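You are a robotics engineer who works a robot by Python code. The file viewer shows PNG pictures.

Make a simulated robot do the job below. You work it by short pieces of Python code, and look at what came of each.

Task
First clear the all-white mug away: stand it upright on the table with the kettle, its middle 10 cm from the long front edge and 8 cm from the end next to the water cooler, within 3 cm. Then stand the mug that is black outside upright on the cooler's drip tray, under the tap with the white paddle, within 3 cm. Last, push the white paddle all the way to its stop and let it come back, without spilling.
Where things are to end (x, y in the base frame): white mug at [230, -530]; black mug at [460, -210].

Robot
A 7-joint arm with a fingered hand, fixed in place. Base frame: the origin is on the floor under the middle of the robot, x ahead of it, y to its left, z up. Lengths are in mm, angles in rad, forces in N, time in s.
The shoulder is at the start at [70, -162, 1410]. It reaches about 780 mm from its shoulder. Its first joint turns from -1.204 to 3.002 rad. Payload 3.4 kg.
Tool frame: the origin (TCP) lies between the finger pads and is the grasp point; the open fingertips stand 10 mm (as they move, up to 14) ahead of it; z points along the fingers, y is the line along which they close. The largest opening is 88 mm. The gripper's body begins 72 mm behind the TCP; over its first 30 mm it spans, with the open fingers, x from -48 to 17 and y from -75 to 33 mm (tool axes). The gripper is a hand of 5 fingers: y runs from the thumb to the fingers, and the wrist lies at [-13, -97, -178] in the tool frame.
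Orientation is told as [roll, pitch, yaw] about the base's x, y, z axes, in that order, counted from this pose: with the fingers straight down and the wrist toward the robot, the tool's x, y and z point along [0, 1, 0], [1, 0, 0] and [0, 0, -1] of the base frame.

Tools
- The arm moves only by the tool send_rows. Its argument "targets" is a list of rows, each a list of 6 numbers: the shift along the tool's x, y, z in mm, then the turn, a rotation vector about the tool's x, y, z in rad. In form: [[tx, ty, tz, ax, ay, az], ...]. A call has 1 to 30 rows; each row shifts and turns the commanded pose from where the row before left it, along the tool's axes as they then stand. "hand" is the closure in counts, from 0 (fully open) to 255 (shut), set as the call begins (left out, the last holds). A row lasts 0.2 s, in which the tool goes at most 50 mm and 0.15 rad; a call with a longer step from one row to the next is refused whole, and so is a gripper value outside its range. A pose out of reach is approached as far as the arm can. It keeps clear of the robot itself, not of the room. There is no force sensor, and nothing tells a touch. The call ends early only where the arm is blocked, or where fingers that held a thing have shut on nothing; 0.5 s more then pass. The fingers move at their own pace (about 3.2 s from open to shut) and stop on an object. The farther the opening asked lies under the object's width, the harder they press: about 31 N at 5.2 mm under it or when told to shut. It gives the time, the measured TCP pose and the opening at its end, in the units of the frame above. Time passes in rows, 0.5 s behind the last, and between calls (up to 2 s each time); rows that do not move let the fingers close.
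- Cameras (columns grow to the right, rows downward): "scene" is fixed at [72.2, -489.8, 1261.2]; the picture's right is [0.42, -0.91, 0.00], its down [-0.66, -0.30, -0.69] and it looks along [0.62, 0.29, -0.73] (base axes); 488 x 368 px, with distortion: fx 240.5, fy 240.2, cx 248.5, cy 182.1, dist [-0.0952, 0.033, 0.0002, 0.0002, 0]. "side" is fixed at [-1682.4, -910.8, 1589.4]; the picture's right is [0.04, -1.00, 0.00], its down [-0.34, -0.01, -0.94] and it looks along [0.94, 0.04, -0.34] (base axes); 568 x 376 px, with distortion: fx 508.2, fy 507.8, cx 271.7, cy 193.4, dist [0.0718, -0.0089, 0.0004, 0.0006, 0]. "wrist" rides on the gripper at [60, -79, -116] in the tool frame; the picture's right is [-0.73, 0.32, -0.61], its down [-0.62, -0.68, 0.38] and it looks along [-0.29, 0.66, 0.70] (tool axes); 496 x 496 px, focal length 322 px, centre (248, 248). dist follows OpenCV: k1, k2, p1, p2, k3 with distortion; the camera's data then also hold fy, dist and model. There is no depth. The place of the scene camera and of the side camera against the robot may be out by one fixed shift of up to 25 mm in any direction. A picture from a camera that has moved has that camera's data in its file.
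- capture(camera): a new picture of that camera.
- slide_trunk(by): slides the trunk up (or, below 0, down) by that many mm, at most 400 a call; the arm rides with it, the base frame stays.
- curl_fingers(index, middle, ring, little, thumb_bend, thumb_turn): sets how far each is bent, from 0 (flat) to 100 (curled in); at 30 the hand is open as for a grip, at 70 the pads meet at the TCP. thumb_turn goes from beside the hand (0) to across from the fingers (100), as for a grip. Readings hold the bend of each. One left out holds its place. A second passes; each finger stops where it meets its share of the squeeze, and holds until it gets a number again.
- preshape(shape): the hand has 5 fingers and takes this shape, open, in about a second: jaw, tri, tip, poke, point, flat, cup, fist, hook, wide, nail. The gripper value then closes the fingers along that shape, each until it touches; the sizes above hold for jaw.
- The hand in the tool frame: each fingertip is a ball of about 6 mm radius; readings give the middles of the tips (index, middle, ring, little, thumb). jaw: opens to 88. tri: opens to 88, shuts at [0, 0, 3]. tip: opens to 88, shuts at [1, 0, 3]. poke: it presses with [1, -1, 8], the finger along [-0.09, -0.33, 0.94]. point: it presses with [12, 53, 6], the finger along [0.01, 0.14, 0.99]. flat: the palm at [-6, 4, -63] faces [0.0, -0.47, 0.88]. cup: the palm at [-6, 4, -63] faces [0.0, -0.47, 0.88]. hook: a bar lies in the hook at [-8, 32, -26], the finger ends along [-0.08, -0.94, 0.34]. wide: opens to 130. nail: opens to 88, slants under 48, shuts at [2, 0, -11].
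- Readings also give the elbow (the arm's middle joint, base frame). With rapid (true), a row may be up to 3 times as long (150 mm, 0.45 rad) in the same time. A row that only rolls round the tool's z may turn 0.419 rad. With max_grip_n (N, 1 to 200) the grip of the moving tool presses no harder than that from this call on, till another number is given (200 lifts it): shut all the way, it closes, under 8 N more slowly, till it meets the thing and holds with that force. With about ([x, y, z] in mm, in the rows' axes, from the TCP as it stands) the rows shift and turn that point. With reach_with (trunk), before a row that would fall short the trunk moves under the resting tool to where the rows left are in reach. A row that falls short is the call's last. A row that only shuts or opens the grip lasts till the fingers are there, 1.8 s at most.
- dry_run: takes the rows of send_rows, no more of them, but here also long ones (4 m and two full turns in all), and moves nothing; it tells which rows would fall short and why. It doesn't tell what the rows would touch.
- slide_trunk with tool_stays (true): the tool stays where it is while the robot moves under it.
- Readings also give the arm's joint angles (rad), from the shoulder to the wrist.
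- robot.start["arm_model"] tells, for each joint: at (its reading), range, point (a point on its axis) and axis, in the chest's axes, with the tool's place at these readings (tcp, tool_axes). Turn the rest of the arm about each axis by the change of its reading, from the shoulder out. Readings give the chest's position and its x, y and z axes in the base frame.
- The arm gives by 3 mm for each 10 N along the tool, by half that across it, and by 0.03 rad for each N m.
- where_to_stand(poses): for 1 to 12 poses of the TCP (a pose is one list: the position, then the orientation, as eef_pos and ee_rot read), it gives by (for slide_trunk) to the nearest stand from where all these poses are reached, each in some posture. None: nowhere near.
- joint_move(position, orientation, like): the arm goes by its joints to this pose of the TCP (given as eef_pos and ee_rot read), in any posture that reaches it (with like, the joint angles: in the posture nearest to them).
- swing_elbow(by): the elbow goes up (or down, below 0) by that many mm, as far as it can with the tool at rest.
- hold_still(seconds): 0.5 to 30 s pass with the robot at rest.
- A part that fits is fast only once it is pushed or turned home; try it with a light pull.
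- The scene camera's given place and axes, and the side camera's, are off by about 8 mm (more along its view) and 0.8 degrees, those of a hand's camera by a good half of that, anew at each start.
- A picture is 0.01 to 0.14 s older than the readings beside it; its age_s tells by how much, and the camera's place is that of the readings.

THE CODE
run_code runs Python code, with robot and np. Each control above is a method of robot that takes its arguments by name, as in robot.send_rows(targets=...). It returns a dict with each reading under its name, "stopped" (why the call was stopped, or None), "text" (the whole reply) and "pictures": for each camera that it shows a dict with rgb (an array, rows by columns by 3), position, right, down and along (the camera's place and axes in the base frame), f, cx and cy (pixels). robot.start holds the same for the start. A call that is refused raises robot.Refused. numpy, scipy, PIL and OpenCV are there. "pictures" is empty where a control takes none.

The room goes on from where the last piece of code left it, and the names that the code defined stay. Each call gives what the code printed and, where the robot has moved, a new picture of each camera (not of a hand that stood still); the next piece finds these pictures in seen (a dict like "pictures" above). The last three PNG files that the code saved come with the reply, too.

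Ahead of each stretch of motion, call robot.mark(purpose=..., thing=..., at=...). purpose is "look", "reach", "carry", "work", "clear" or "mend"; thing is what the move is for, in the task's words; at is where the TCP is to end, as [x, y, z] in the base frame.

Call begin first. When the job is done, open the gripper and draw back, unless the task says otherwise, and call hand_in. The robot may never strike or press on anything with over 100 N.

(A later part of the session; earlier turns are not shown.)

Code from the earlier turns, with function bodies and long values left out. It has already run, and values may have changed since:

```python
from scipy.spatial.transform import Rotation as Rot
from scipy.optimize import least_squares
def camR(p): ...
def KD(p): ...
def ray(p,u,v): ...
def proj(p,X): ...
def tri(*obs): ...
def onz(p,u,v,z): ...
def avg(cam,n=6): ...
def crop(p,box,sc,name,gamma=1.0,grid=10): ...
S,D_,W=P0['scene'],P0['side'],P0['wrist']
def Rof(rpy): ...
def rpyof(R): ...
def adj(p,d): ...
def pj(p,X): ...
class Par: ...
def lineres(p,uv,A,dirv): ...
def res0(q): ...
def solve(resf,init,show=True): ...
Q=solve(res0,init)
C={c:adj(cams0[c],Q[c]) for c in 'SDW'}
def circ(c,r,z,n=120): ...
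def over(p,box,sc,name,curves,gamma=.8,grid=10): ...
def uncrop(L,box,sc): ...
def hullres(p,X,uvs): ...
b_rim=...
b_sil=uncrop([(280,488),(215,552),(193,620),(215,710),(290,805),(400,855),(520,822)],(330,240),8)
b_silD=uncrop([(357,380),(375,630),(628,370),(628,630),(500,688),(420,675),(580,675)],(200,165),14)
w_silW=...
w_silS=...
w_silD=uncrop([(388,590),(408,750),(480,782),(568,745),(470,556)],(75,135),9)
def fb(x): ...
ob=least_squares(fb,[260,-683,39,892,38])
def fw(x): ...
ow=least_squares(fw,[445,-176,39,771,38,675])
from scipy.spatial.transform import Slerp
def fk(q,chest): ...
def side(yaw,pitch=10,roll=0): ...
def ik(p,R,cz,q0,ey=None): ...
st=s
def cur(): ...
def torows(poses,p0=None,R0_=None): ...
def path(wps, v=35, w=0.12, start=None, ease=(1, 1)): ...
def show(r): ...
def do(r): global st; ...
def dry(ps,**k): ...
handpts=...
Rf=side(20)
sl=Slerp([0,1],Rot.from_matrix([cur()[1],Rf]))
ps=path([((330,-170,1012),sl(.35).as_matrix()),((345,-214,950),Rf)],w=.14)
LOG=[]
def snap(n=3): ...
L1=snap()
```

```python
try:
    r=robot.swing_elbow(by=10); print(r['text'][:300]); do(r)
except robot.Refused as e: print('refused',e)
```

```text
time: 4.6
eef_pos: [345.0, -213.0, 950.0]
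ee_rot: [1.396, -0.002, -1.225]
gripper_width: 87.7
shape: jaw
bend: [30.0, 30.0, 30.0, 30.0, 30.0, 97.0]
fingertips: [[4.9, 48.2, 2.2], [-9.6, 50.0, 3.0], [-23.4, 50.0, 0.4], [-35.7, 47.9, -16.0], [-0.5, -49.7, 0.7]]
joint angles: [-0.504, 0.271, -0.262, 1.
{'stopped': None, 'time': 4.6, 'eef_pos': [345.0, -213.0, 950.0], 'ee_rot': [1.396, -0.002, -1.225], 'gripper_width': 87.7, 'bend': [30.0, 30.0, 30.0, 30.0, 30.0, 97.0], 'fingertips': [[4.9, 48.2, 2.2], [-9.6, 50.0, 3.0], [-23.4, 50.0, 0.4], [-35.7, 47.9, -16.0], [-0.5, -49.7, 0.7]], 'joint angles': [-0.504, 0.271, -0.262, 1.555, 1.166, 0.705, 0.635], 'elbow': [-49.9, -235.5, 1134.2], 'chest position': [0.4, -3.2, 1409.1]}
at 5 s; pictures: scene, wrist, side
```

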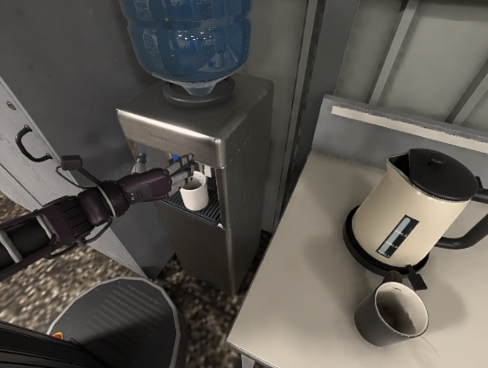

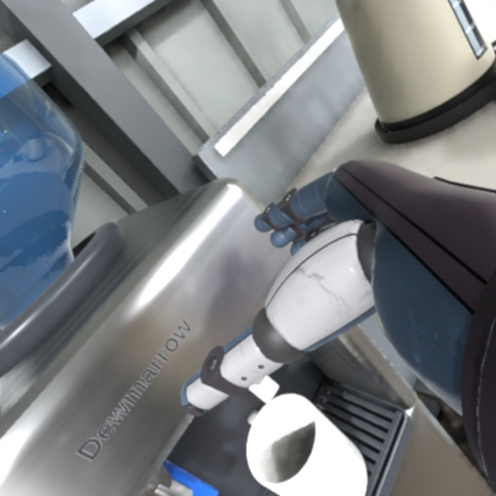

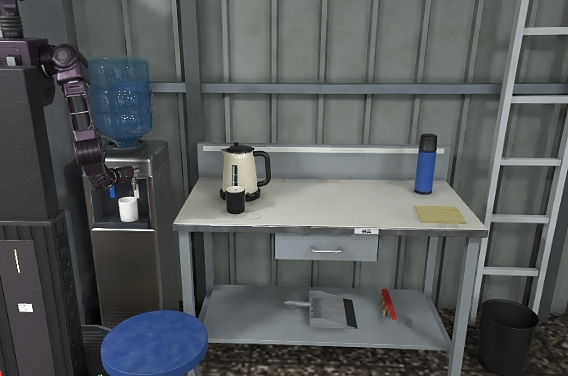

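```python
do(robot.slide_trunk(by=-200))
L2a=snap()
do(robot.preshape(shape='wide'))
L2=snap()
crop(L2['W'],(0,0,496,496),2,'a.png',0.8,20)
crop(L2['S'],(100,140,240,290),7,'b.png',0.6)
```

```text
{'stopped': None, 'time': 7.7, 'eef_pos': [344.2, -211.6, 751.8], 'ee_rot': [1.398, -0.001, -1.225], 'gripper_width': 87.7, 'bend': [30.0, 30.0, 30.0, 30.0, 30.0, 97.0], 'fingertips': [[4.9, 48.2, 2.2], [-9.6, 50.0, 3.0], [-23.4, 50.0, 0.4], [-35.7, 47.9, -16.0], [-0.5, -49.7, 0.7]], 'joint angles': [-0.501, 0.284, -0.279, 1.559, 1.189, 0.719, 0.625], 'elbow': [-50.7, -239.7, 934.5], 'chest position': [-1.8, -2.6, 1210.3]}
{'stopped': None, 'time': 8.6, 'eef_pos': [344.2, -211.8, 751.5], 'ee_rot': [1.398, -0.001, -1.225], 'gripper_width': 123.4, 'bend': [13.0, 16.0, 15.0, 4.0, 0.0, 100.0], 'fingertips': [[5.3, 68.8, -8.2], [-8.9, 69.2, -10.6], [-23.3, 68.4, -10.5], [-37.6, 63.1, -28.1], [-1.2, -70.3, -11.6]], 'joint angles': [-0.501, 0.284, -0.279, 1.557, 1.189, 0.719, 0.627], 'elbow': [-50.7, -239.7, 934.5], 'chest position': [-1.8, -2.6, 1210.3]}
at 9 s; pictures: scene, wrist, side, a.png, b.png
```

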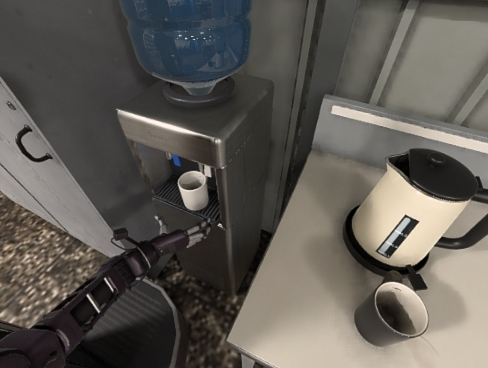

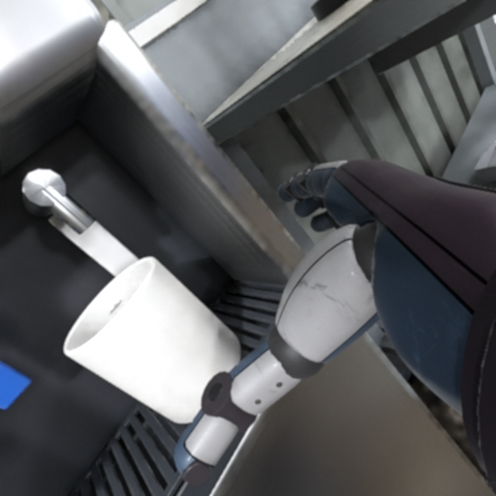

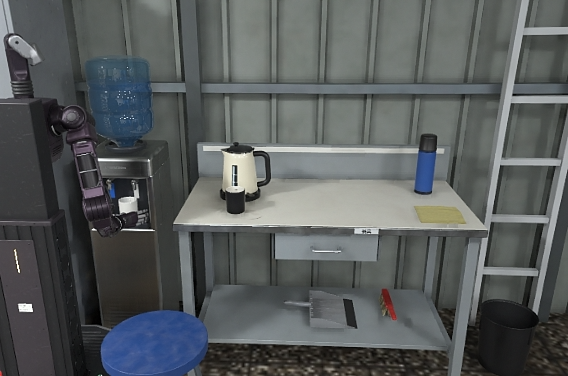

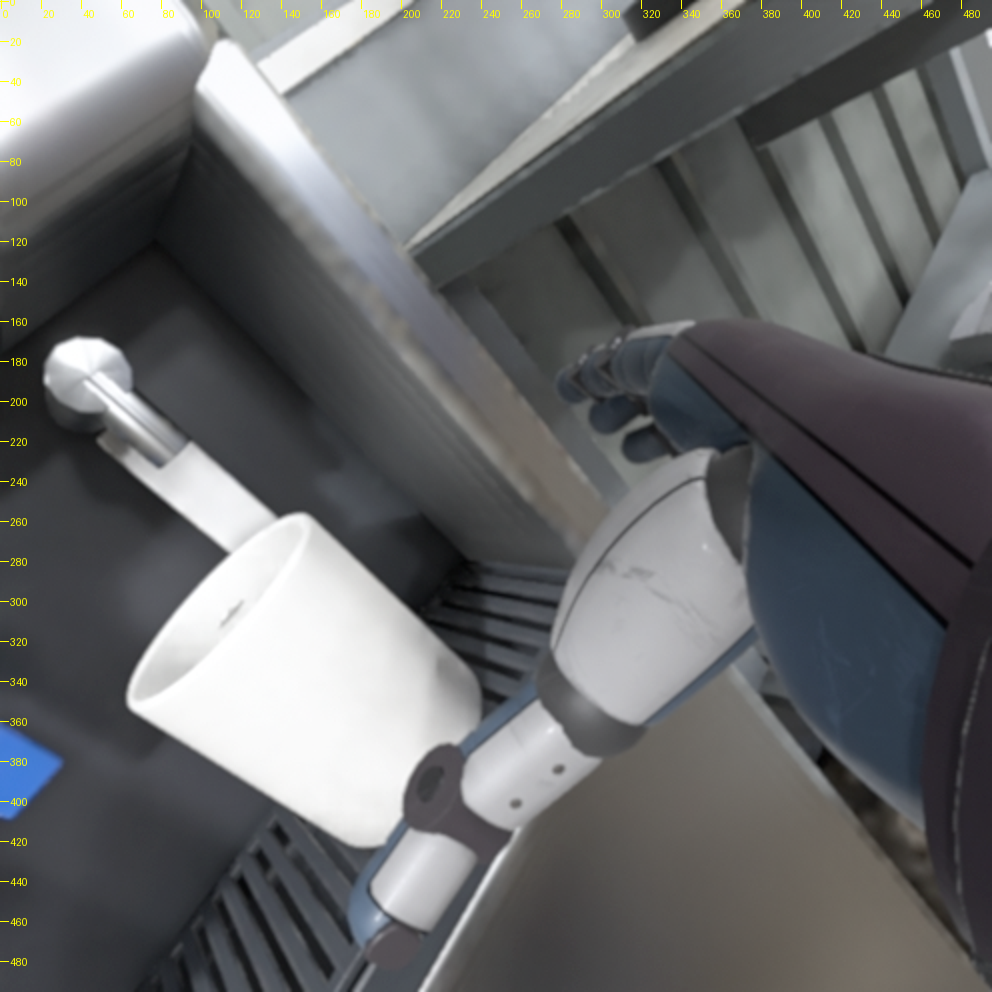

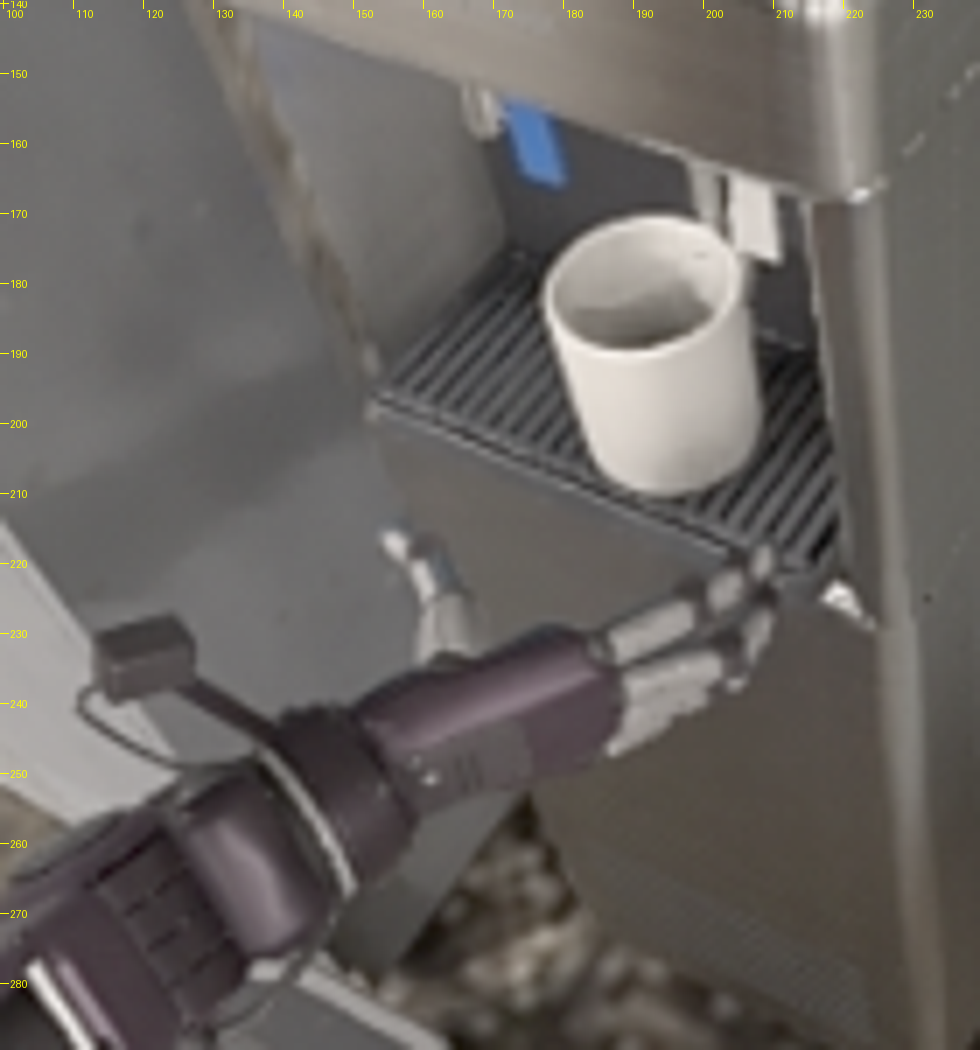

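```python
crop(L2['W'],(0,160,290,450),4,'a.png',0.8)
crop(L2a['W'],(140,240,400,496),4,'b.png',0.6)
crop(L2['W'],(60,0,340,160),4,'c.png',0.7)
```

```text
at 9 s; pictures: a.png, b.png, c.png
```

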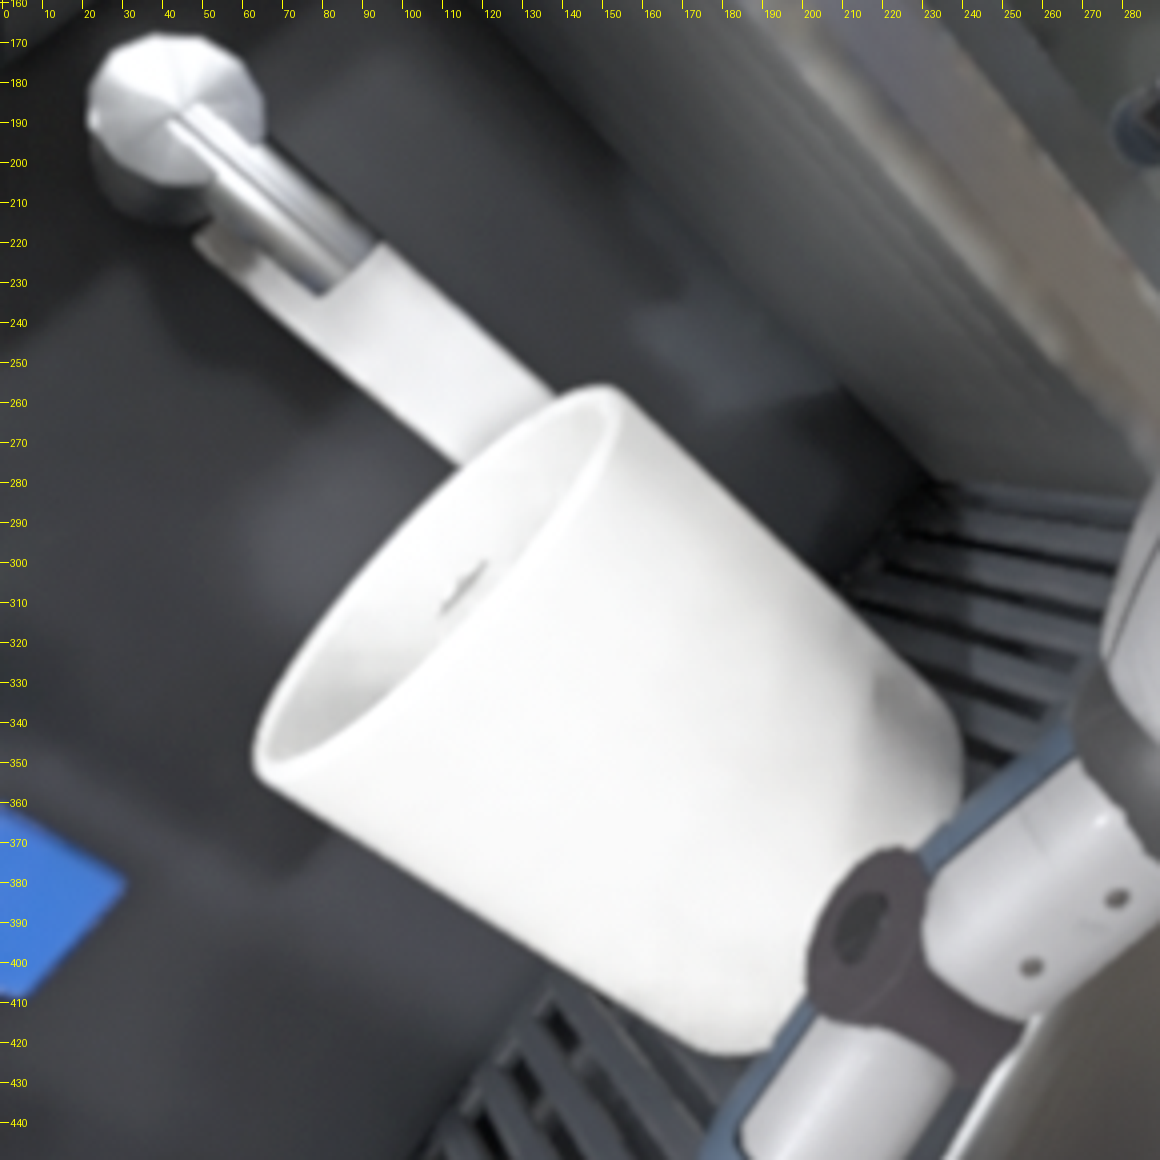

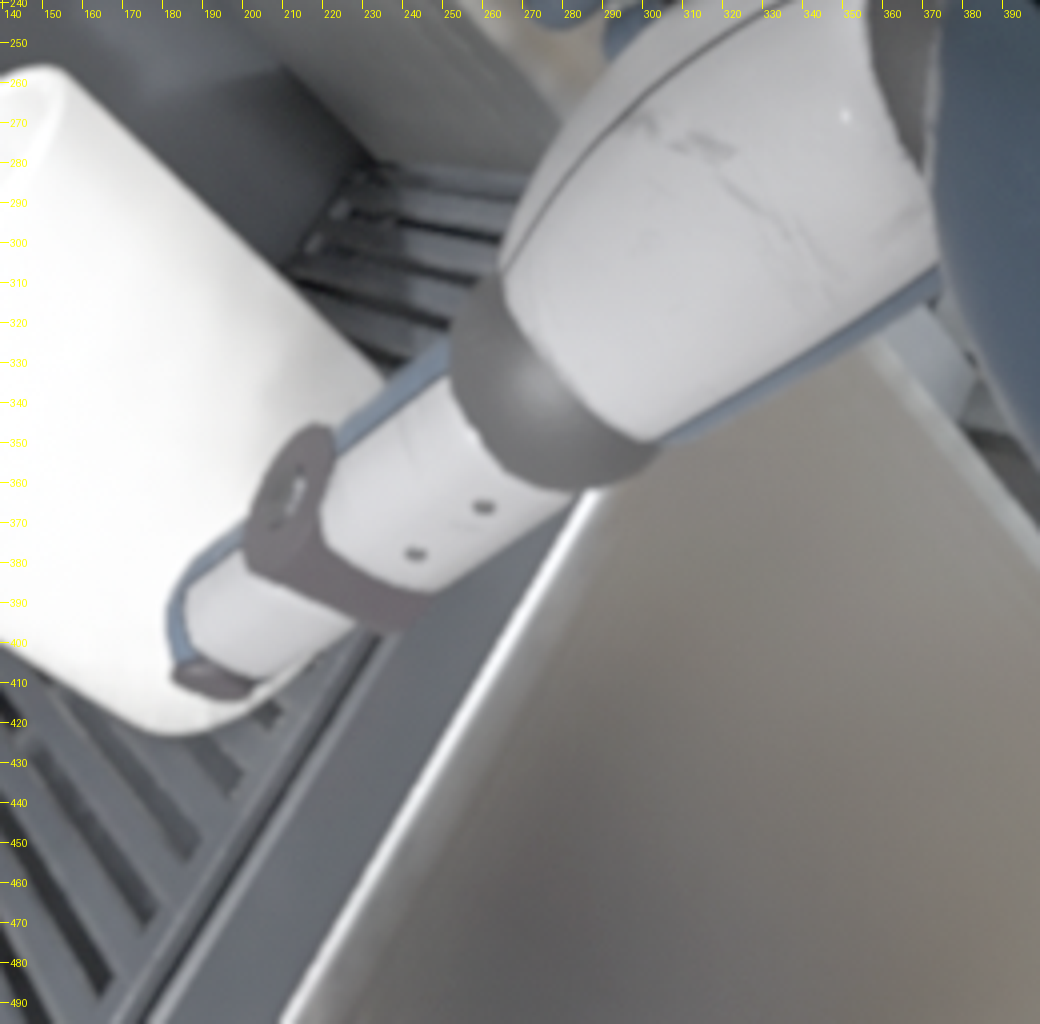

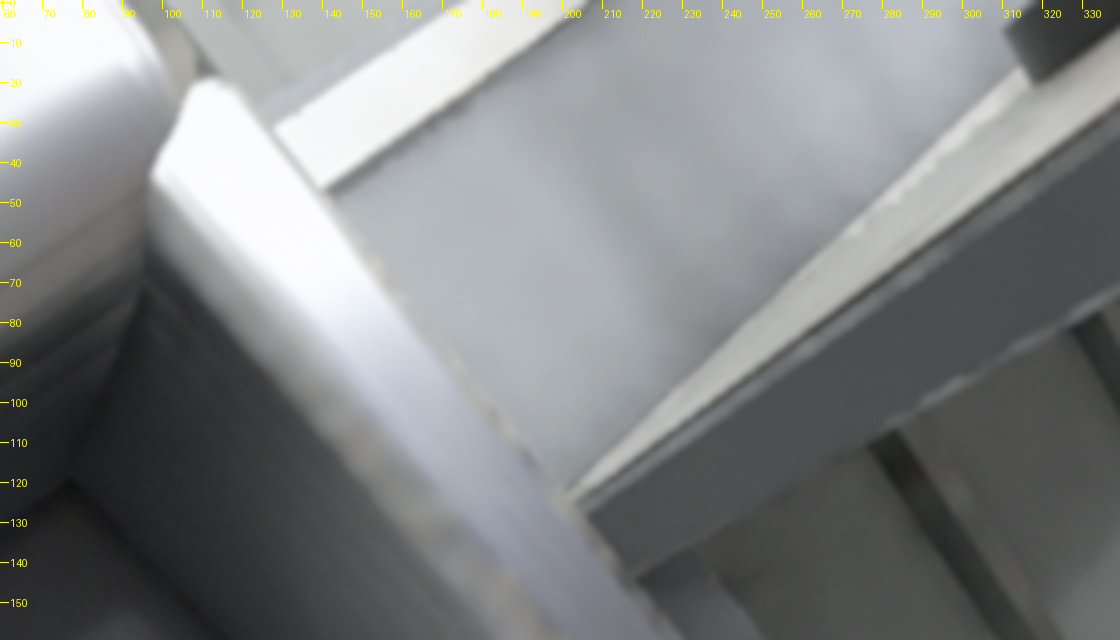

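```python
WV={'W':W,'W1':L1['W'],'W2':L2['W']}
def tipsof(r): return np.array(r['fingertips'])@Rof(r['ee_rot']).T+r['eef_pos']
extra={'stripT':[('W1',214,144),('W2',128,31.5)],'stripB':[('W1',224,155),('W2',140,47)]}
free2={'gaugeBL':[('S',375.2,250.7),('W1',479.7,57)],'gaugeBR':[('S',388.3,257.6),('W1',489.5,45)],
'wpBR':[('S',211,176.8),('D',138.8,197.8),('W1',280.5,384)],
'wpBL':[('D',133.5,197.8),('W1',268,401)],
'bpBR':[('S',180.3,166),('D',114.7,197.5),('W1',220.5,489),('W2',31.3,380.3)],
'bpBL':[('S',174.2,164.3),('D',109.4,197.4),('W2',3.5,410)],
'wpTL':[('W2',47.5,219.5)],
'noz':[('D',133.8,189.3),('W2',86.5,227)],
'tapF':[('D',132.7,181.7),('W2',43,186.5)],
'alcBR':[('W1',326.5,377),('W2',233,279.5)],
'alcTR':[('W2',77,119)],
}
init2=dict(Q)
for k in free2: init2[k]=np.array([480,-200,780.])
init2['gaugeBL']=init2['gaugeBR']=np.array([380,-660,850.])
init2['wm']=ow.x;init2['bm']=ob.x
for k in WV: init2['j'+k]=np.zeros(6)
wsil={'S':w_silS,'D':w_silD,'W':w_silW,
'W1':uncrop([(650,244),(570,270),(510,340),(472,460),(490,560),(530,610),(615,660),(720,272),(830,380),(920,475),(955,590),(942,655)],(130,330),4),
'W2':uncrop([(605,384),(560,397),(460,468),(380,545),(300,650),(253,755),(270,787),(450,900),(680,1040),(730,1055),(640,408),(800,560),(935,690),(964,760)],(0,160),4)+[(200,417.5),(215,407)]}
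tipobs=[(tipsof(L1['st'])[4],'S',(141.5,155)),(tipsof(L1['st'])[0],'S',(190,155.5)),(tipsof(L2['st'])[4],'S',(155.7,216)),(tipsof(L2['st'])[0],'S',(208.7,218.5))]+[(tipsof(L2['st'])[i],'W2',uv) for i,uv in[(0,(286,192)),(1,(303,207)),(2,(320,222))]]
def camsof(q):
    C={'S':adj(S,q['S']),'D':adj(D_,q['D'])}
    for k in WV: C[k]=adj(adj(WV[k],q['W']),q['j'+k])
    return C
EX,EY,EZ=np.eye(3)
def res1(q):
    r=res0(q);C=camsof(q)
    for k in WV: r['j'+k]=q['j'+k]/([.7]*3+[.002]*3)
    for F in(extra,free2):
        for k,v in F.items():
            for c,u,w in v: r[k+c]=(pj(C[c],q[k])[0]-(u,w))/(.6 if c in'SD' else 1)
    x=q['wm'];X=np.r_[circ(x[:2],x[2],x[3],60),circ(x[:2],x[4],x[5],60)]
    for c,v in wsil.items(): r['wsil'+c]=hullres(C[c],X,v)/(.7 if c in'SD' else 1)
    x=q['bm'];T=circ(x[:2],x[2],x[3],60);B=circ(x[:2],x[4],q['t0'][2]+3,60)
    r['b1']=hullres(C['S'],T,b_rim)/.7;r['b2']=hullres(C['S'],np.r_[T,B],b_sil)/.7;r['b3']=hullres(C['D'],np.r_[T,B],b_silD)/.7
    for i,(X,c,uv) in enumerate(tipobs): r['tp%d'%i]=(pj(C[c],X)[0]-uv)/(1 if c=='S' else 2)
    r['tl3']=lineres(C['W2'],(205,123.5),q['t0'],np.array([1,q['yaw'],0]))/1.5;r['tl4']=lineres(C['W2'],(339,25),q['t0'],np.array([1,q['yaw'],0]))/1.5
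    r['pad']=np.r_[(q['wpBR']-q['wpBL'])[[0,2]],(q['wpBR']-q['bpBR'])[[0,2]],(q['bpBL']-q['bpBR'])[[0,2]],(q['wpTL']-q['wpBL'])[:2]/[10,1]]/1.
    r['alc']=(q['alcBR']-q['alcTR'])[:2]
    r['nz']=np.array([q['noz'][1],q['tapF'][1]])-(q['wpBR'][1]+q['wpBL'][1])/2
    return r
Q=solve(res1,init2);C=camsof(Q)
```

```text
S [21.851 -1.801 -6.688  0.002 -0.016  0.005] +- [3.588 2.804 2.34  0.004 0.006 0.003]
D [-2.285 -6.724 13.861  0.007 -0.004 -0.002] +- [10.458  9.395 11.515  0.004  0.005  0.003]
W [ 1.591  7.024 -3.436  0.007  0.005  0.002] +- [1.086 1.025 1.482 0.004 0.004 0.003]
yaw -0.006 +- 0.006
cyaw 0.004 +- 0.012
t0 [ 131.482 -452.753  796.022] +- [1.829 2.274 1.492]
tL 1193.43 +- 7.35
tD 565.931 +- 5.063
tr [ 402.433 -151.117  672.735] +- [2.357 1.844 3.382]
trW 233.405 +- 3.419
trD 110.819 +- 4.167
wrim [ 444.061 -176.708  771.164] +- [1.637 1.069 2.119]
bluePad [483.45  -96.236 765.284] +- [4.718 3.664 4.204]
whitePad [ 482.929 -206.18   764.768] +- [4.845 3.145 4.461]
blueNoz [457.662 -98.573 814.567] +- [4.375 3.649 3.877]
brim [ 261.329 -684.055  893.599] +- [2.831 2.87  3.106]
stripT [ 696.046 -482.878  955.726] +- [3.658 2.317 1.594]
stripB [ 696.271 -483.067  932.036] +- [3.478 2.316 1.614]
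spout [ 449.98  -604.37  1009.568] +- [6.587 2.528 3.831]
gaugeTL [ 386.655 -659.524  959.156] +- [5.136 3.103 4.233]
gaugeTR [ 382.696 -680.556  958.471] +- [4.229 2.959 3.166]
knob [ 449.938 -671.203 1036.237] +- [6.006 3.108 3.064]
gaugeBL [ 378.157 -655.037  847.094] +- [2.412 2.915 2.417]
gaugeBR [ 373.495 -680.681  846.825] +- [2.502 3.102 2.524]
wpBR [ 484.941 -216.428  764.217] +- [1.941 1.212 1.511]
wpBL [ 485.457 -194.671  764.718] +- [2.124 1.236 1.763]
bpBR [ 484.804 -106.879  764.172] +- [1.943 1.097 1.332]
bpBL [484.755 -84.743 764.306] +- [2.093 1.251 1.355]
wpTL [ 487.308 -194.475  832.705] +- [9.136 1.254 1.163]
noz [ 466.605 -205.295  812.386] +- [5.292 1.097 1.171]
tapF [ 462.085 -205.675  848.126] +- [4.892 1.08  1.1  ]
alcBR [ 510.619 -269.936  672.752] +- [5.967 2.376 3.836]
alcTR [ 510.445 -270.505  874.726] +- [6.045 2.38  1.599]
wm [ 444.827 -176.672   40.109  771.307   38.147  680.   ] +- [1.44  0.812 0.321 1.084 0.43  1.503]
bm [ 262.084 -683.099   39.542  895.075   36.054] +- [2.391 2.679 0.491 2.569 1.047]
jW [-0.173  0.249 -0.088  0.001  0.001  0.   ] +- [0.665 0.715 0.691 0.002 0.002 0.002]
jW1 [-0.131 -0.061  0.051 -0.001 -0.001 -0.002] +- [0.647 0.632 0.632 0.002 0.002 0.003]
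jW2 [-0.409 -0.263 -0.041 -0.     0.002  0.002] +- [0.701 0.616 0.621 0.002 0.003 0.003]
{'pW': [0.4, 1.8, -0.7, 1.2, 0.8, 0.3]} 26.911283013733467
at 9 s; pictures: none, as the robot has not moved
```

```python
Rw=side(20)
ps=path([((385,-186,743),Rw),((446,-175.3,738),Rw)],v=20)
d=dry(ps);print(len(ps),d)
if 'every row' in d:
    robot.mark(purpose='reach',thing='all-white mug',at=[446,-175,738])
    do(robot.send_rows(targets=torows(ps),hand=45))
    L3=snap()
    crop(L3['W'],(0,0,496,496),2,'a.png',0.9,20)
    crop(L3['S'],(150,150,240,240),11,'b.png',0.7)
```

```text
8 every row is in reach
{'stopped': None, 'time': 10.7, 'eef_pos': [446.5, -176.2, 737.2], 'ee_rot': [1.391, -0.003, -1.214], 'gripper_width': 107.1, 'bend': [24.0, 24.0, 23.0, 15.0, 0.0, 100.0], 'fingertips': [[4.9, 58.5, -2.3], [-8.5, 59.9, -2.6], [-22.3, 59.7, -6.2], [-37.2, 57.1, -22.9], [0.4, -60.1, -3.7]], 'joint angles': [-0.195, 0.15, -0.284, 1.314, 1.199, 0.632, 0.536], 'elbow': [38.2, -199.7, 901.8], 'chest position': [0.5, -0.5, 1208.9]}
at 11 s; pictures: scene, wrist, side, a.png, b.png
```

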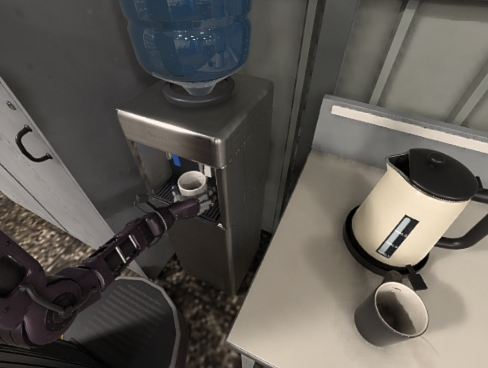

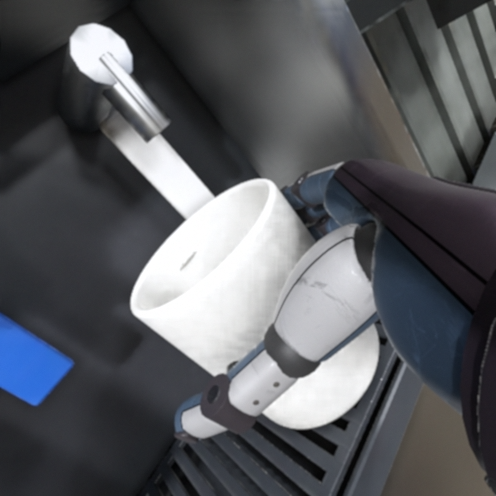

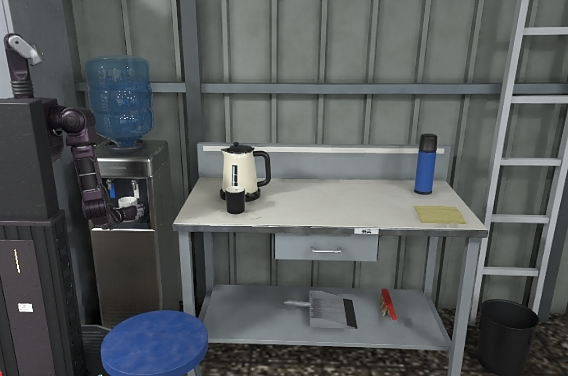

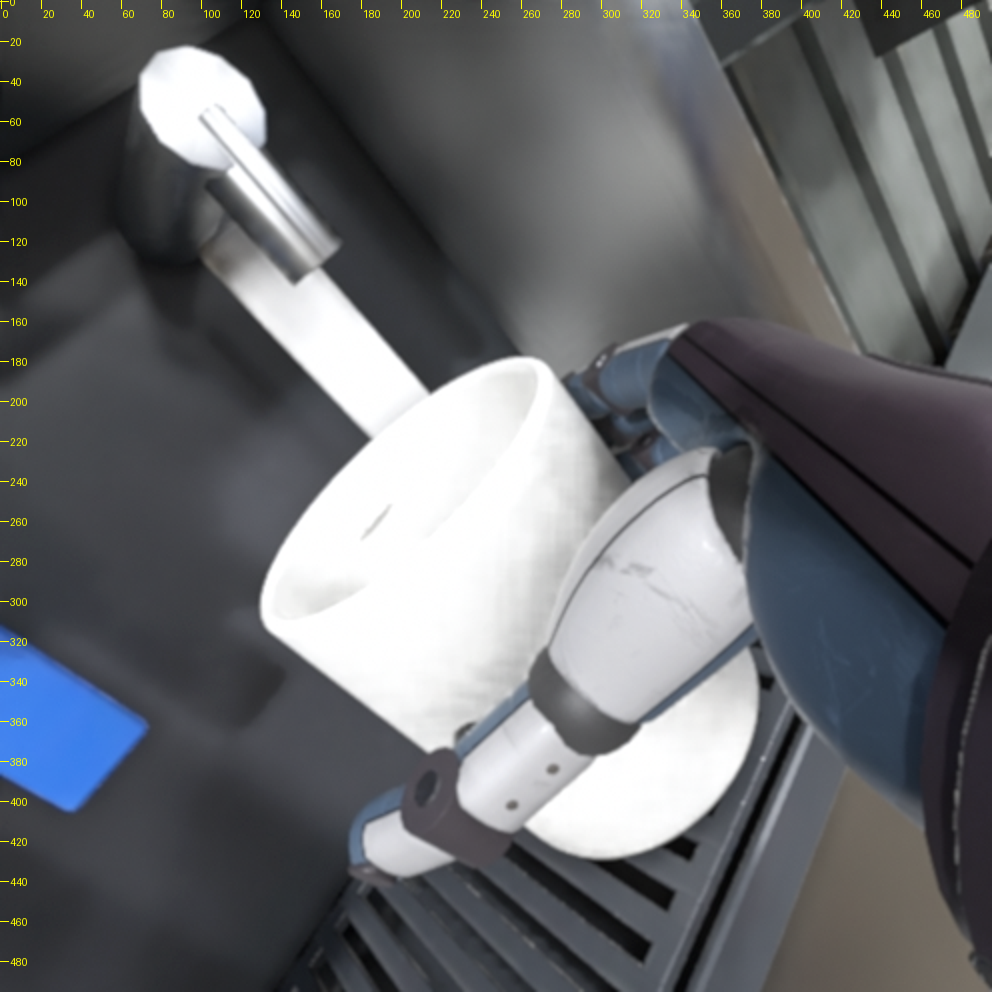

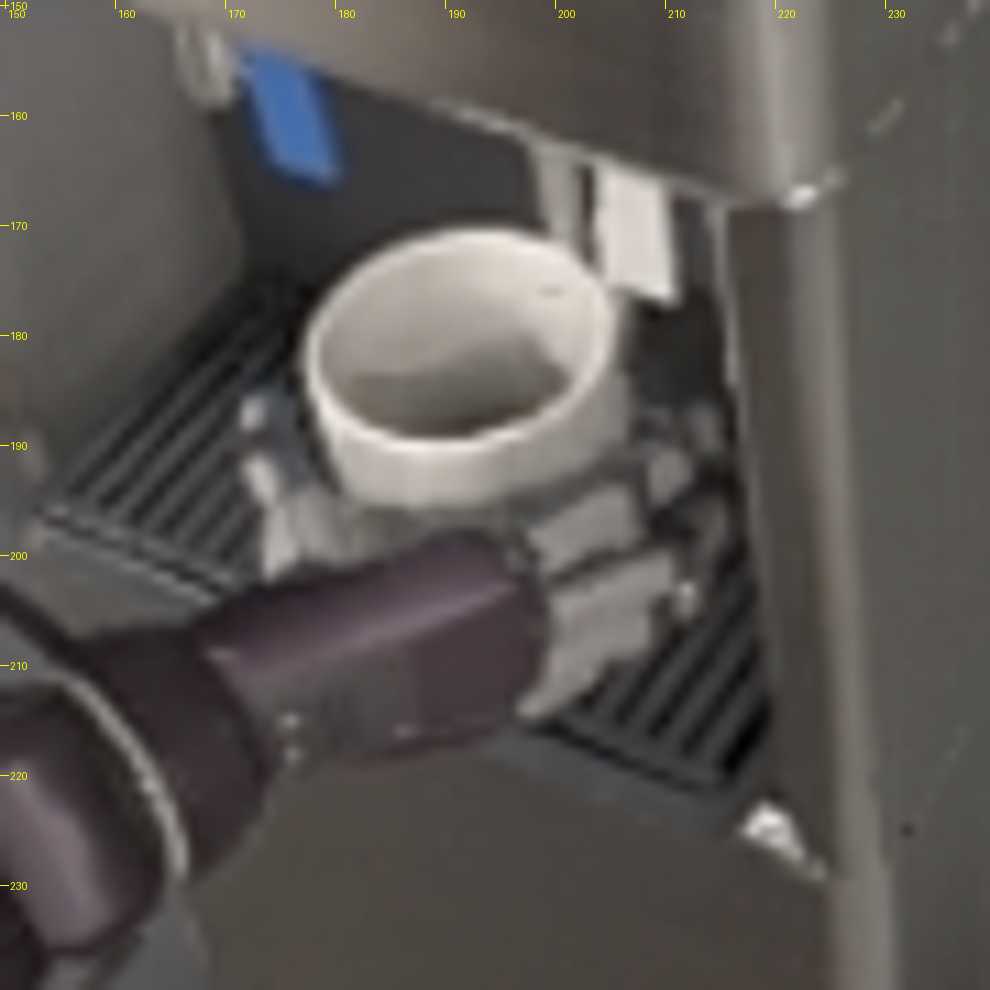

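```python
WV['W3']=L3['W'];Q['jW3']=np.zeros(6)
wsil['W3']=uncrop([(525,356),(470,370),(430,393),(370,440),(300,520),(260,605),(275,635),(420,745),(560,380),(620,465),(759,705),(735,785),(680,835),(605,858),(545,840)],(0,0),2)
free2['bpBR'].append(('W3',73.8,363.3));free2['bpBL'].append(('W3',36,406.3));free2['wpTL'].append(('W3',99.5,128.5));free2['noz'].append(('W3',158,131));free2['tapF'].append(('W3',100,53));free2['alcTR'].append(('W3',132,7))
Q=solve(res1,Q,False);C=camsof(Q)
for k in('W','t0','tr','trD','wm','bm','wpBR','wpBL','wpTL','noz','tapF','alcBR','alcTR'): print(k,np.round(Q[k],3))
print({k:np.round(v,1).tolist() for k,v in res1(Q).items() if np.abs(v).max()>1.5})
p,R=cur();print('mug in tool',R.T@(np.r_[Q['wm'][:2],p[2]]-p))
x=Q['wm'];over(C['W3'],(0,0,496,496),2,'a.png',[circ(x[:2],x[2],x[3]),circ(x[:2],x[4],x[5]),circ(x[:2],39.3,737)]+[[t] for t in tipsof(st)],.6,20)
```

```text
W [ 1.194  6.418 -4.033  0.008  0.004  0.001]
t0 [ 131.19  -453.02   795.441]
tr [ 402.509 -150.919  672.019]
trD 111.056
wm [ 445.441 -176.431   40.063  770.899   38.227  678.603]
bm [ 261.879 -683.818   39.619  894.672   36.115]
wpBR [ 485.767 -216.137  763.559]
wpBL [ 486.273 -194.665  764.026]
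wpTL [ 489.83  -194.746  831.43 ]
noz [ 463.987 -205.085  812.695]
tapF [ 458.109 -205.308  847.894]
alcBR [ 514.913 -271.278  669.32 ]
alcTR [ 514.898 -271.671  873.276]
{'pW': [0.3, 1.6, -0.8, 1.3, 0.7, 0.2], 'alcBRW1': [0.5, -2.0], 'alcTRW2': [1.0, 2.3], 'wsilW3': [-1.7, 0.3, 0.9, 1.3, -0.1, -1.4, 0.1, -0.1, -0.1, -0.4, -0.6, 1.9, 0.3, -0.6, -0.2]}
mug in tool [-0.19146863 -0.15356815 -1.05599587]
at 11 s; pictures: a.png
```

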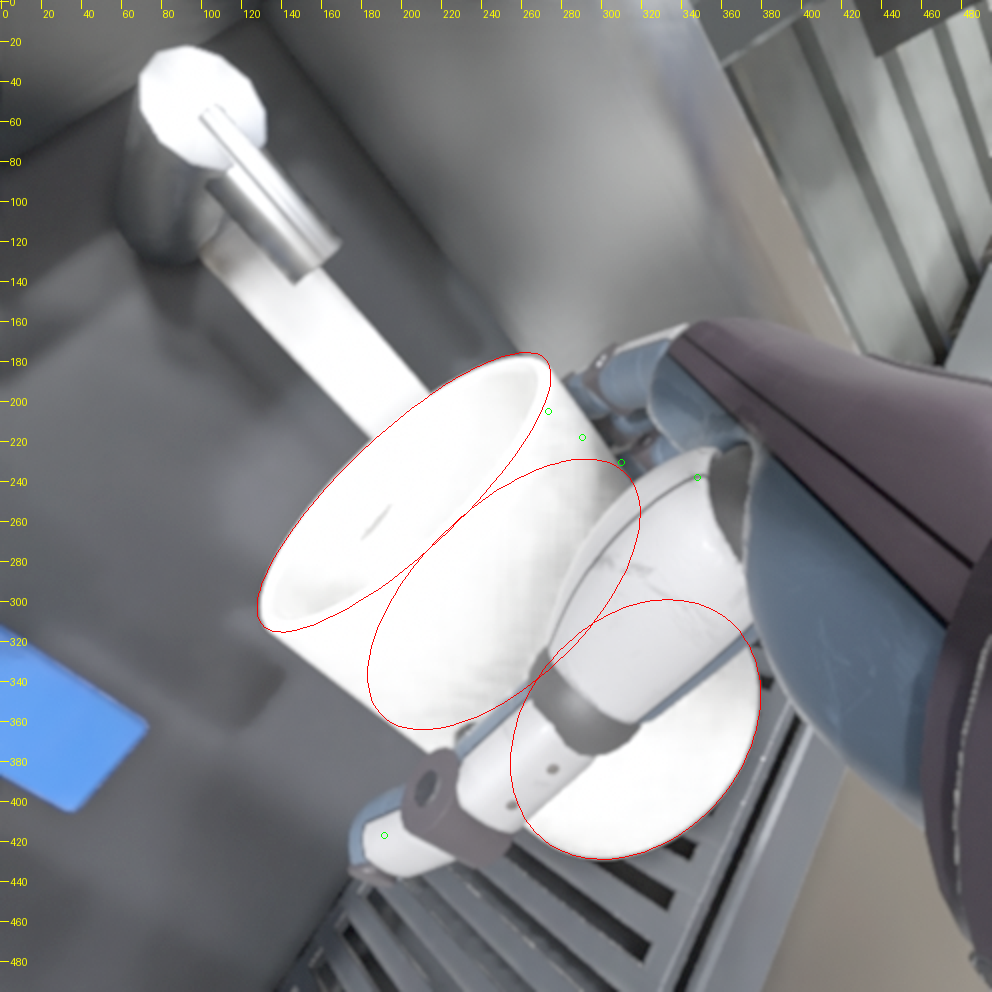

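```python
p,R=cur()
rows=torows([(p+4*np.array([.94,.34,0]),R)])+[[0]*6]*3
r=do(robot.send_rows(targets=rows,hand=255,max_grip_n=20)); print(r['text'][-200:])
L4=snap()
def wcam(L): return adj(L['W'],Q['W'])
x=Q['wm'];over(wcam(L4),(0,0,496,496),2,'a.png',[circ(x[:2],x[2],x[3]),circ(x[:2],x[4],x[5])]+[[t] for t in tipsof(st)],.9,20)
crop(L4['S'],(150,150,240,240),11,'b.png',0.7)
```

```text
{'stopped': None, 'time': 12.8, 'eef_pos': [451.4, -173.4, 737.6], 'ee_rot': [1.391, -0.003, -1.214], 'gripper_width': 84.4, 'bend': [34.0, 42.0, 42.0, 41.0, 38.0, 98.0], 'fingertips': [[4.9, 43.7, 3.8], [-9.1, 37.1, 2.9], [-23.1, 37.5, 0.0], [-36.2, 40.4, -11.5], [0.1, -48.0, -0.4]], 'joint angles': [-0.185, 0.141, -0.284, 1.304, 1.197, 0.632, 0.532], 'elbow': [39.8, -197.2, 903.2], 'chest position': [0.3, -0.6, 1208.9]}
n about the tool's z of: [0.349, -1.047]
trunk travel left (down, up): [-696.0, 244.0]
chest position: [0.3, -0.6, 1208.9]
chest axes: [[1.0, 0.0, 0.0003], [0.0, 1.0, 0.0013], [-0.0003, -0.0013, 1.0]]
at 13 s; pictures: scene, wrist, side, a.png, b.png
```

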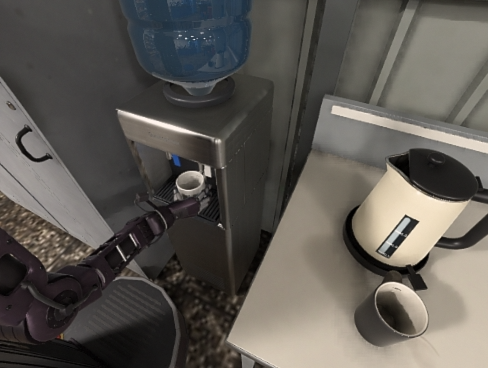

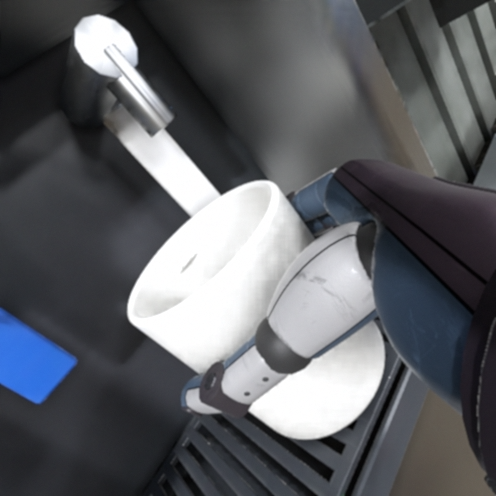

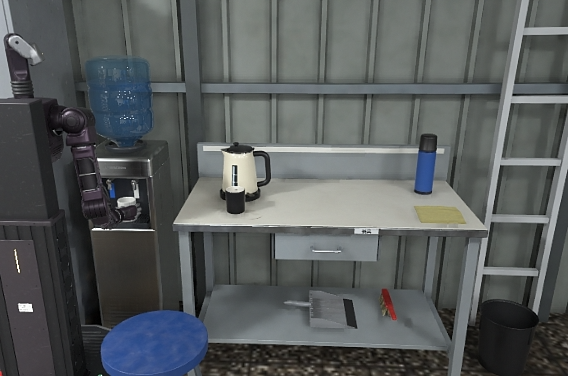

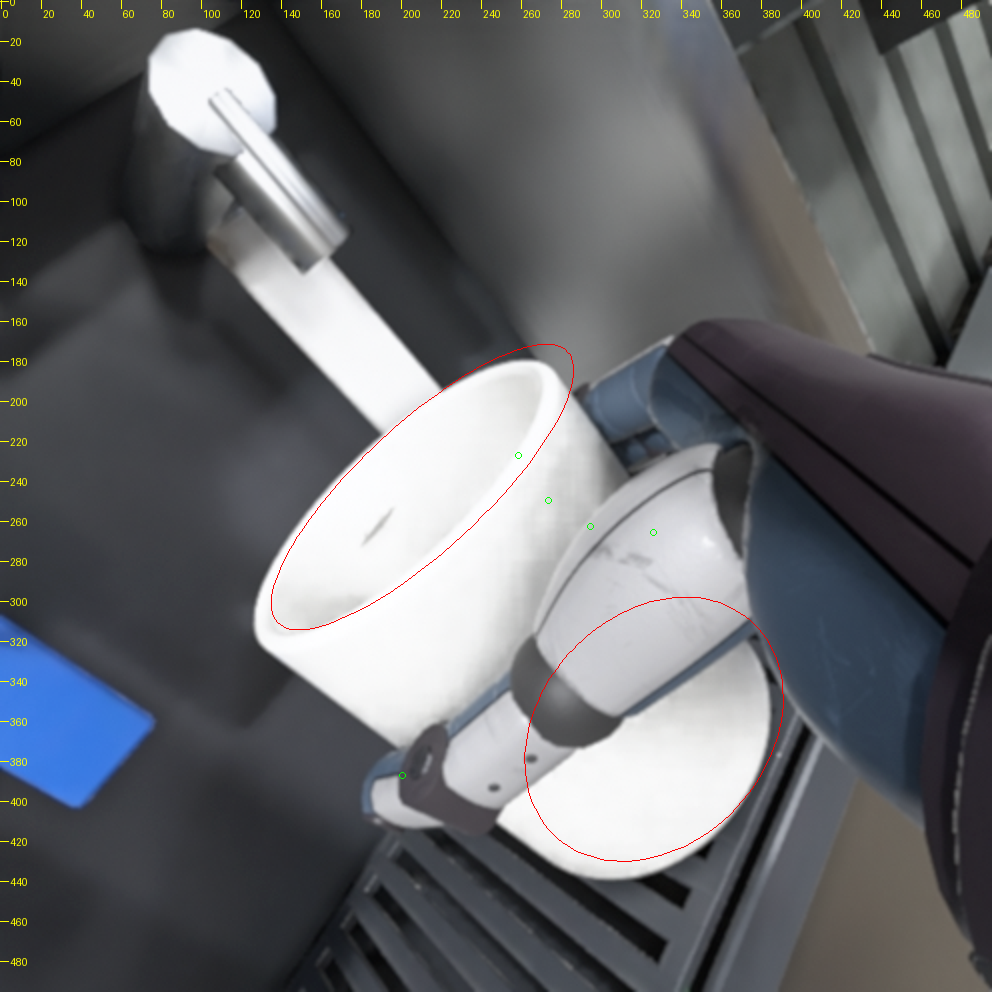

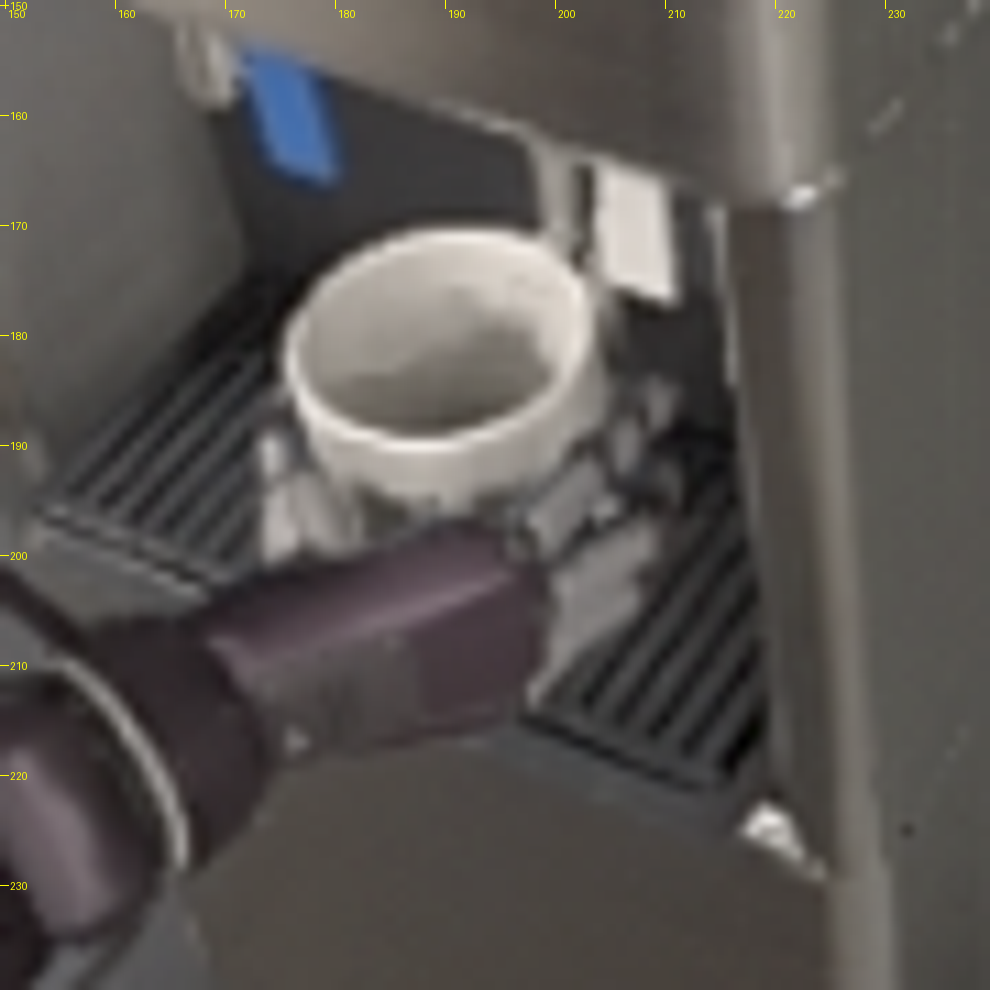

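```python
print(r['text'])
RT,RB,HT=40.0,38.2,92.3
def mugpts(x,rt=None,rb=None,h=None):
    # x: rim centre xyz, tilt about x, y
    Rm=Rot.from_rotvec([x[3],x[4],0]).as_matrix()
    return circ((0,0),rt or RT,0)@Rm.T+x[:3],circ((0,0),rb or RB,-(h or HT))@Rm.T+x[:3]
def fitmug(obs,x0,**k):
    def f(x):
        T,B=mugpts(x,**k); return np.concatenate([hullres(c,np.r_[T,B] if kind=='sil' else T,uv) for c,kind,uv in obs]+[x[3:5]/.05])
    o=least_squares(f,np.r_[x0,0,0]); print('mug',o.x[:3].round(1),np.degrees(o.x[3:]).round(1),'rms',o.fun.std().round(2)); return o.x
sil4=uncrop([(530,360),(480,371),(440,390),(383,435),(305,520),(254,620),(268,650),(400,742),(570,390),(620,462),(770,725),(745,805),(690,855),(615,878),(540,855)],(0,0),2)
x4=fitmug([(wcam(L4),'sil',sil4),(C['S'],'rim',uncrop([(285,365),(340,275),(470,228),(570,255),(596,315)],(150,150),11))],[445,-170,771])
p,R=cur();offW=R.T@(x4[:3]-p);print(offW)
Rp=side(-13);tgt=np.r_[230,-530,0]-Rp@offW;tgt[2]=p[2]+795.4-674.5;print(tgt)
ps=path([(p+[-14,0,9],R),((375,-185,755),side(20)),((322,-245,810),side(17)),((285,-370,892),side(3)),(tgt+[6,28,32],side(-11)),(tgt+[0,0,12],Rp)],v=38)
print(len(ps),dry(ps))
for a,b in ps: print(a.round())
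Lg=[(np.array(a,float),b) for a,b in [((375,-185,755),side(20)),((322,-245,810),side(17)),((285,-370,892),side(3)),(tgt,Rp),((160,-520,875),Rp),((150,-655,875),Rp),((268,-688,858),Rp),((265,-680,975),Rp),((290,-400,975),side(5)),((325,-250,800),side(22)),((350,-205,750),side(22)),((448,-205,738),side(22))]]
print(dry(Lg))
```

```text
time: 12.8
eef_pos: [451.4, -173.4, 737.6]
ee_rot: [1.391, -0.003, -1.214]
gripper_width: 84.4
shape: wide
bend: [34.0, 42.0, 42.0, 41.0, 38.0, 98.0]
fingertips: [[4.9, 43.7, 3.8], [-9.1, 37.1, 2.9], [-23.1, 37.5, 0.0], [-36.2, 40.4, -11.5], [0.1, -48.0, -0.4]]
joint angles: [-0.185, 0.141, -0.284, 1.304, 1.197, 0.632, 0.532]
elbow: [39.8, -197.2, 903.2]
joints allow a turn about the tool's z of: [0.349, -1.047]
trunk travel left (down, up): [-696.0, 244.0]
chest position: [0.3, -0.6, 1208.9]
chest axes: [[1.0, 0.0, 0.0003], [0.0, 1.0, 0.0013], [-0.0003, -0.0013, 1.0]]
mug [ 445.2 -171.6  771.3] [-0.1 -0.6] rms 0.89
[ 32.23463705  -3.76632969 -11.06557701]
[ 234.31690207 -534.862035    858.5       ]
16 every row is in reach
[ 439. -173.  746.]
[ 413. -176.  750.]
[ 378. -184.  754.]
[ 354. -199.  768.]
[ 334. -223.  791.]
[ 320. -249.  813.]
[ 310. -276.  837.]
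[ 302. -304.  862.]
[ 295. -335.  882.]
[ 286. -366.  892.]
[ 276. -398.  892.]
[ 263. -433.  892.]
[ 252. -468.  891.]
[ 242. -502.  891.]
[ 237. -524.  881.]
[ 234. -535.  870.]
every row is in reach
at 13 s; pictures: scene, wrist, side
```

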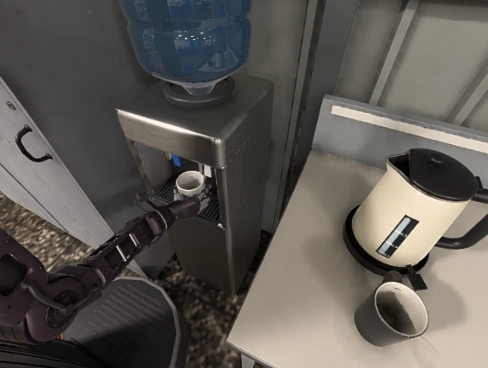

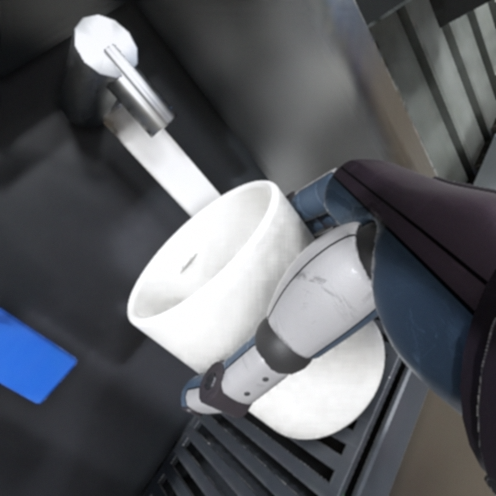

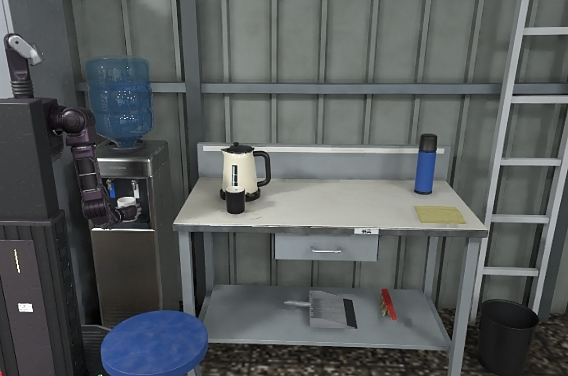

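```python
robot.mark(purpose='carry',thing='all-white mug',at=[234,-535,858])
do(robot.send_rows(targets=torows(ps)))
L5=snap()
p4,R4=np.array(L4['st']['eef_pos']),Rof(L4['st']['ee_rot']);p,R=cur()
T,B=[(X-p4)@R4@R.T+p for X in mugpts(x4)]
over(wcam(L5),(0,0,496,496),2,'a.png',[T,B],1.2,20)
over(adj(L5['S'],Q['S']),(230,240,440,368),5,'b.png',[T,B],1)
over(adj(L5['D'],Q['D']),(160,170,260,235),10,'c.png',[T,B],1)
```

```text
{'stopped': None, 'time': 16.6, 'eef_pos': [232.4, -533.7, 869.9], 'ee_rot': [1.396, 0.0, -1.801], 'gripper_width': 71.6, 'bend': [35.0, 42.0, 42.0, 44.0, 38.0, 98.0], 'fingertips': [[5.0, 42.3, 4.0], [-9.1, 37.1, 2.9], [-23.1, 37.5, 0.0], [-35.9, 37.2, -10.9], [-1.1, -47.0, 1.4]], 'joint angles': [-0.864, 0.391, 0.515, 1.813, 1.854, 0.536, 0.435], 'elbow': [-126.0, -293.0, 1004.2], 'chest position': [-0.1, -3.1, 1209.0]}
at 17 s; pictures: scene, wrist, side, a.png, b.png, c.png
```

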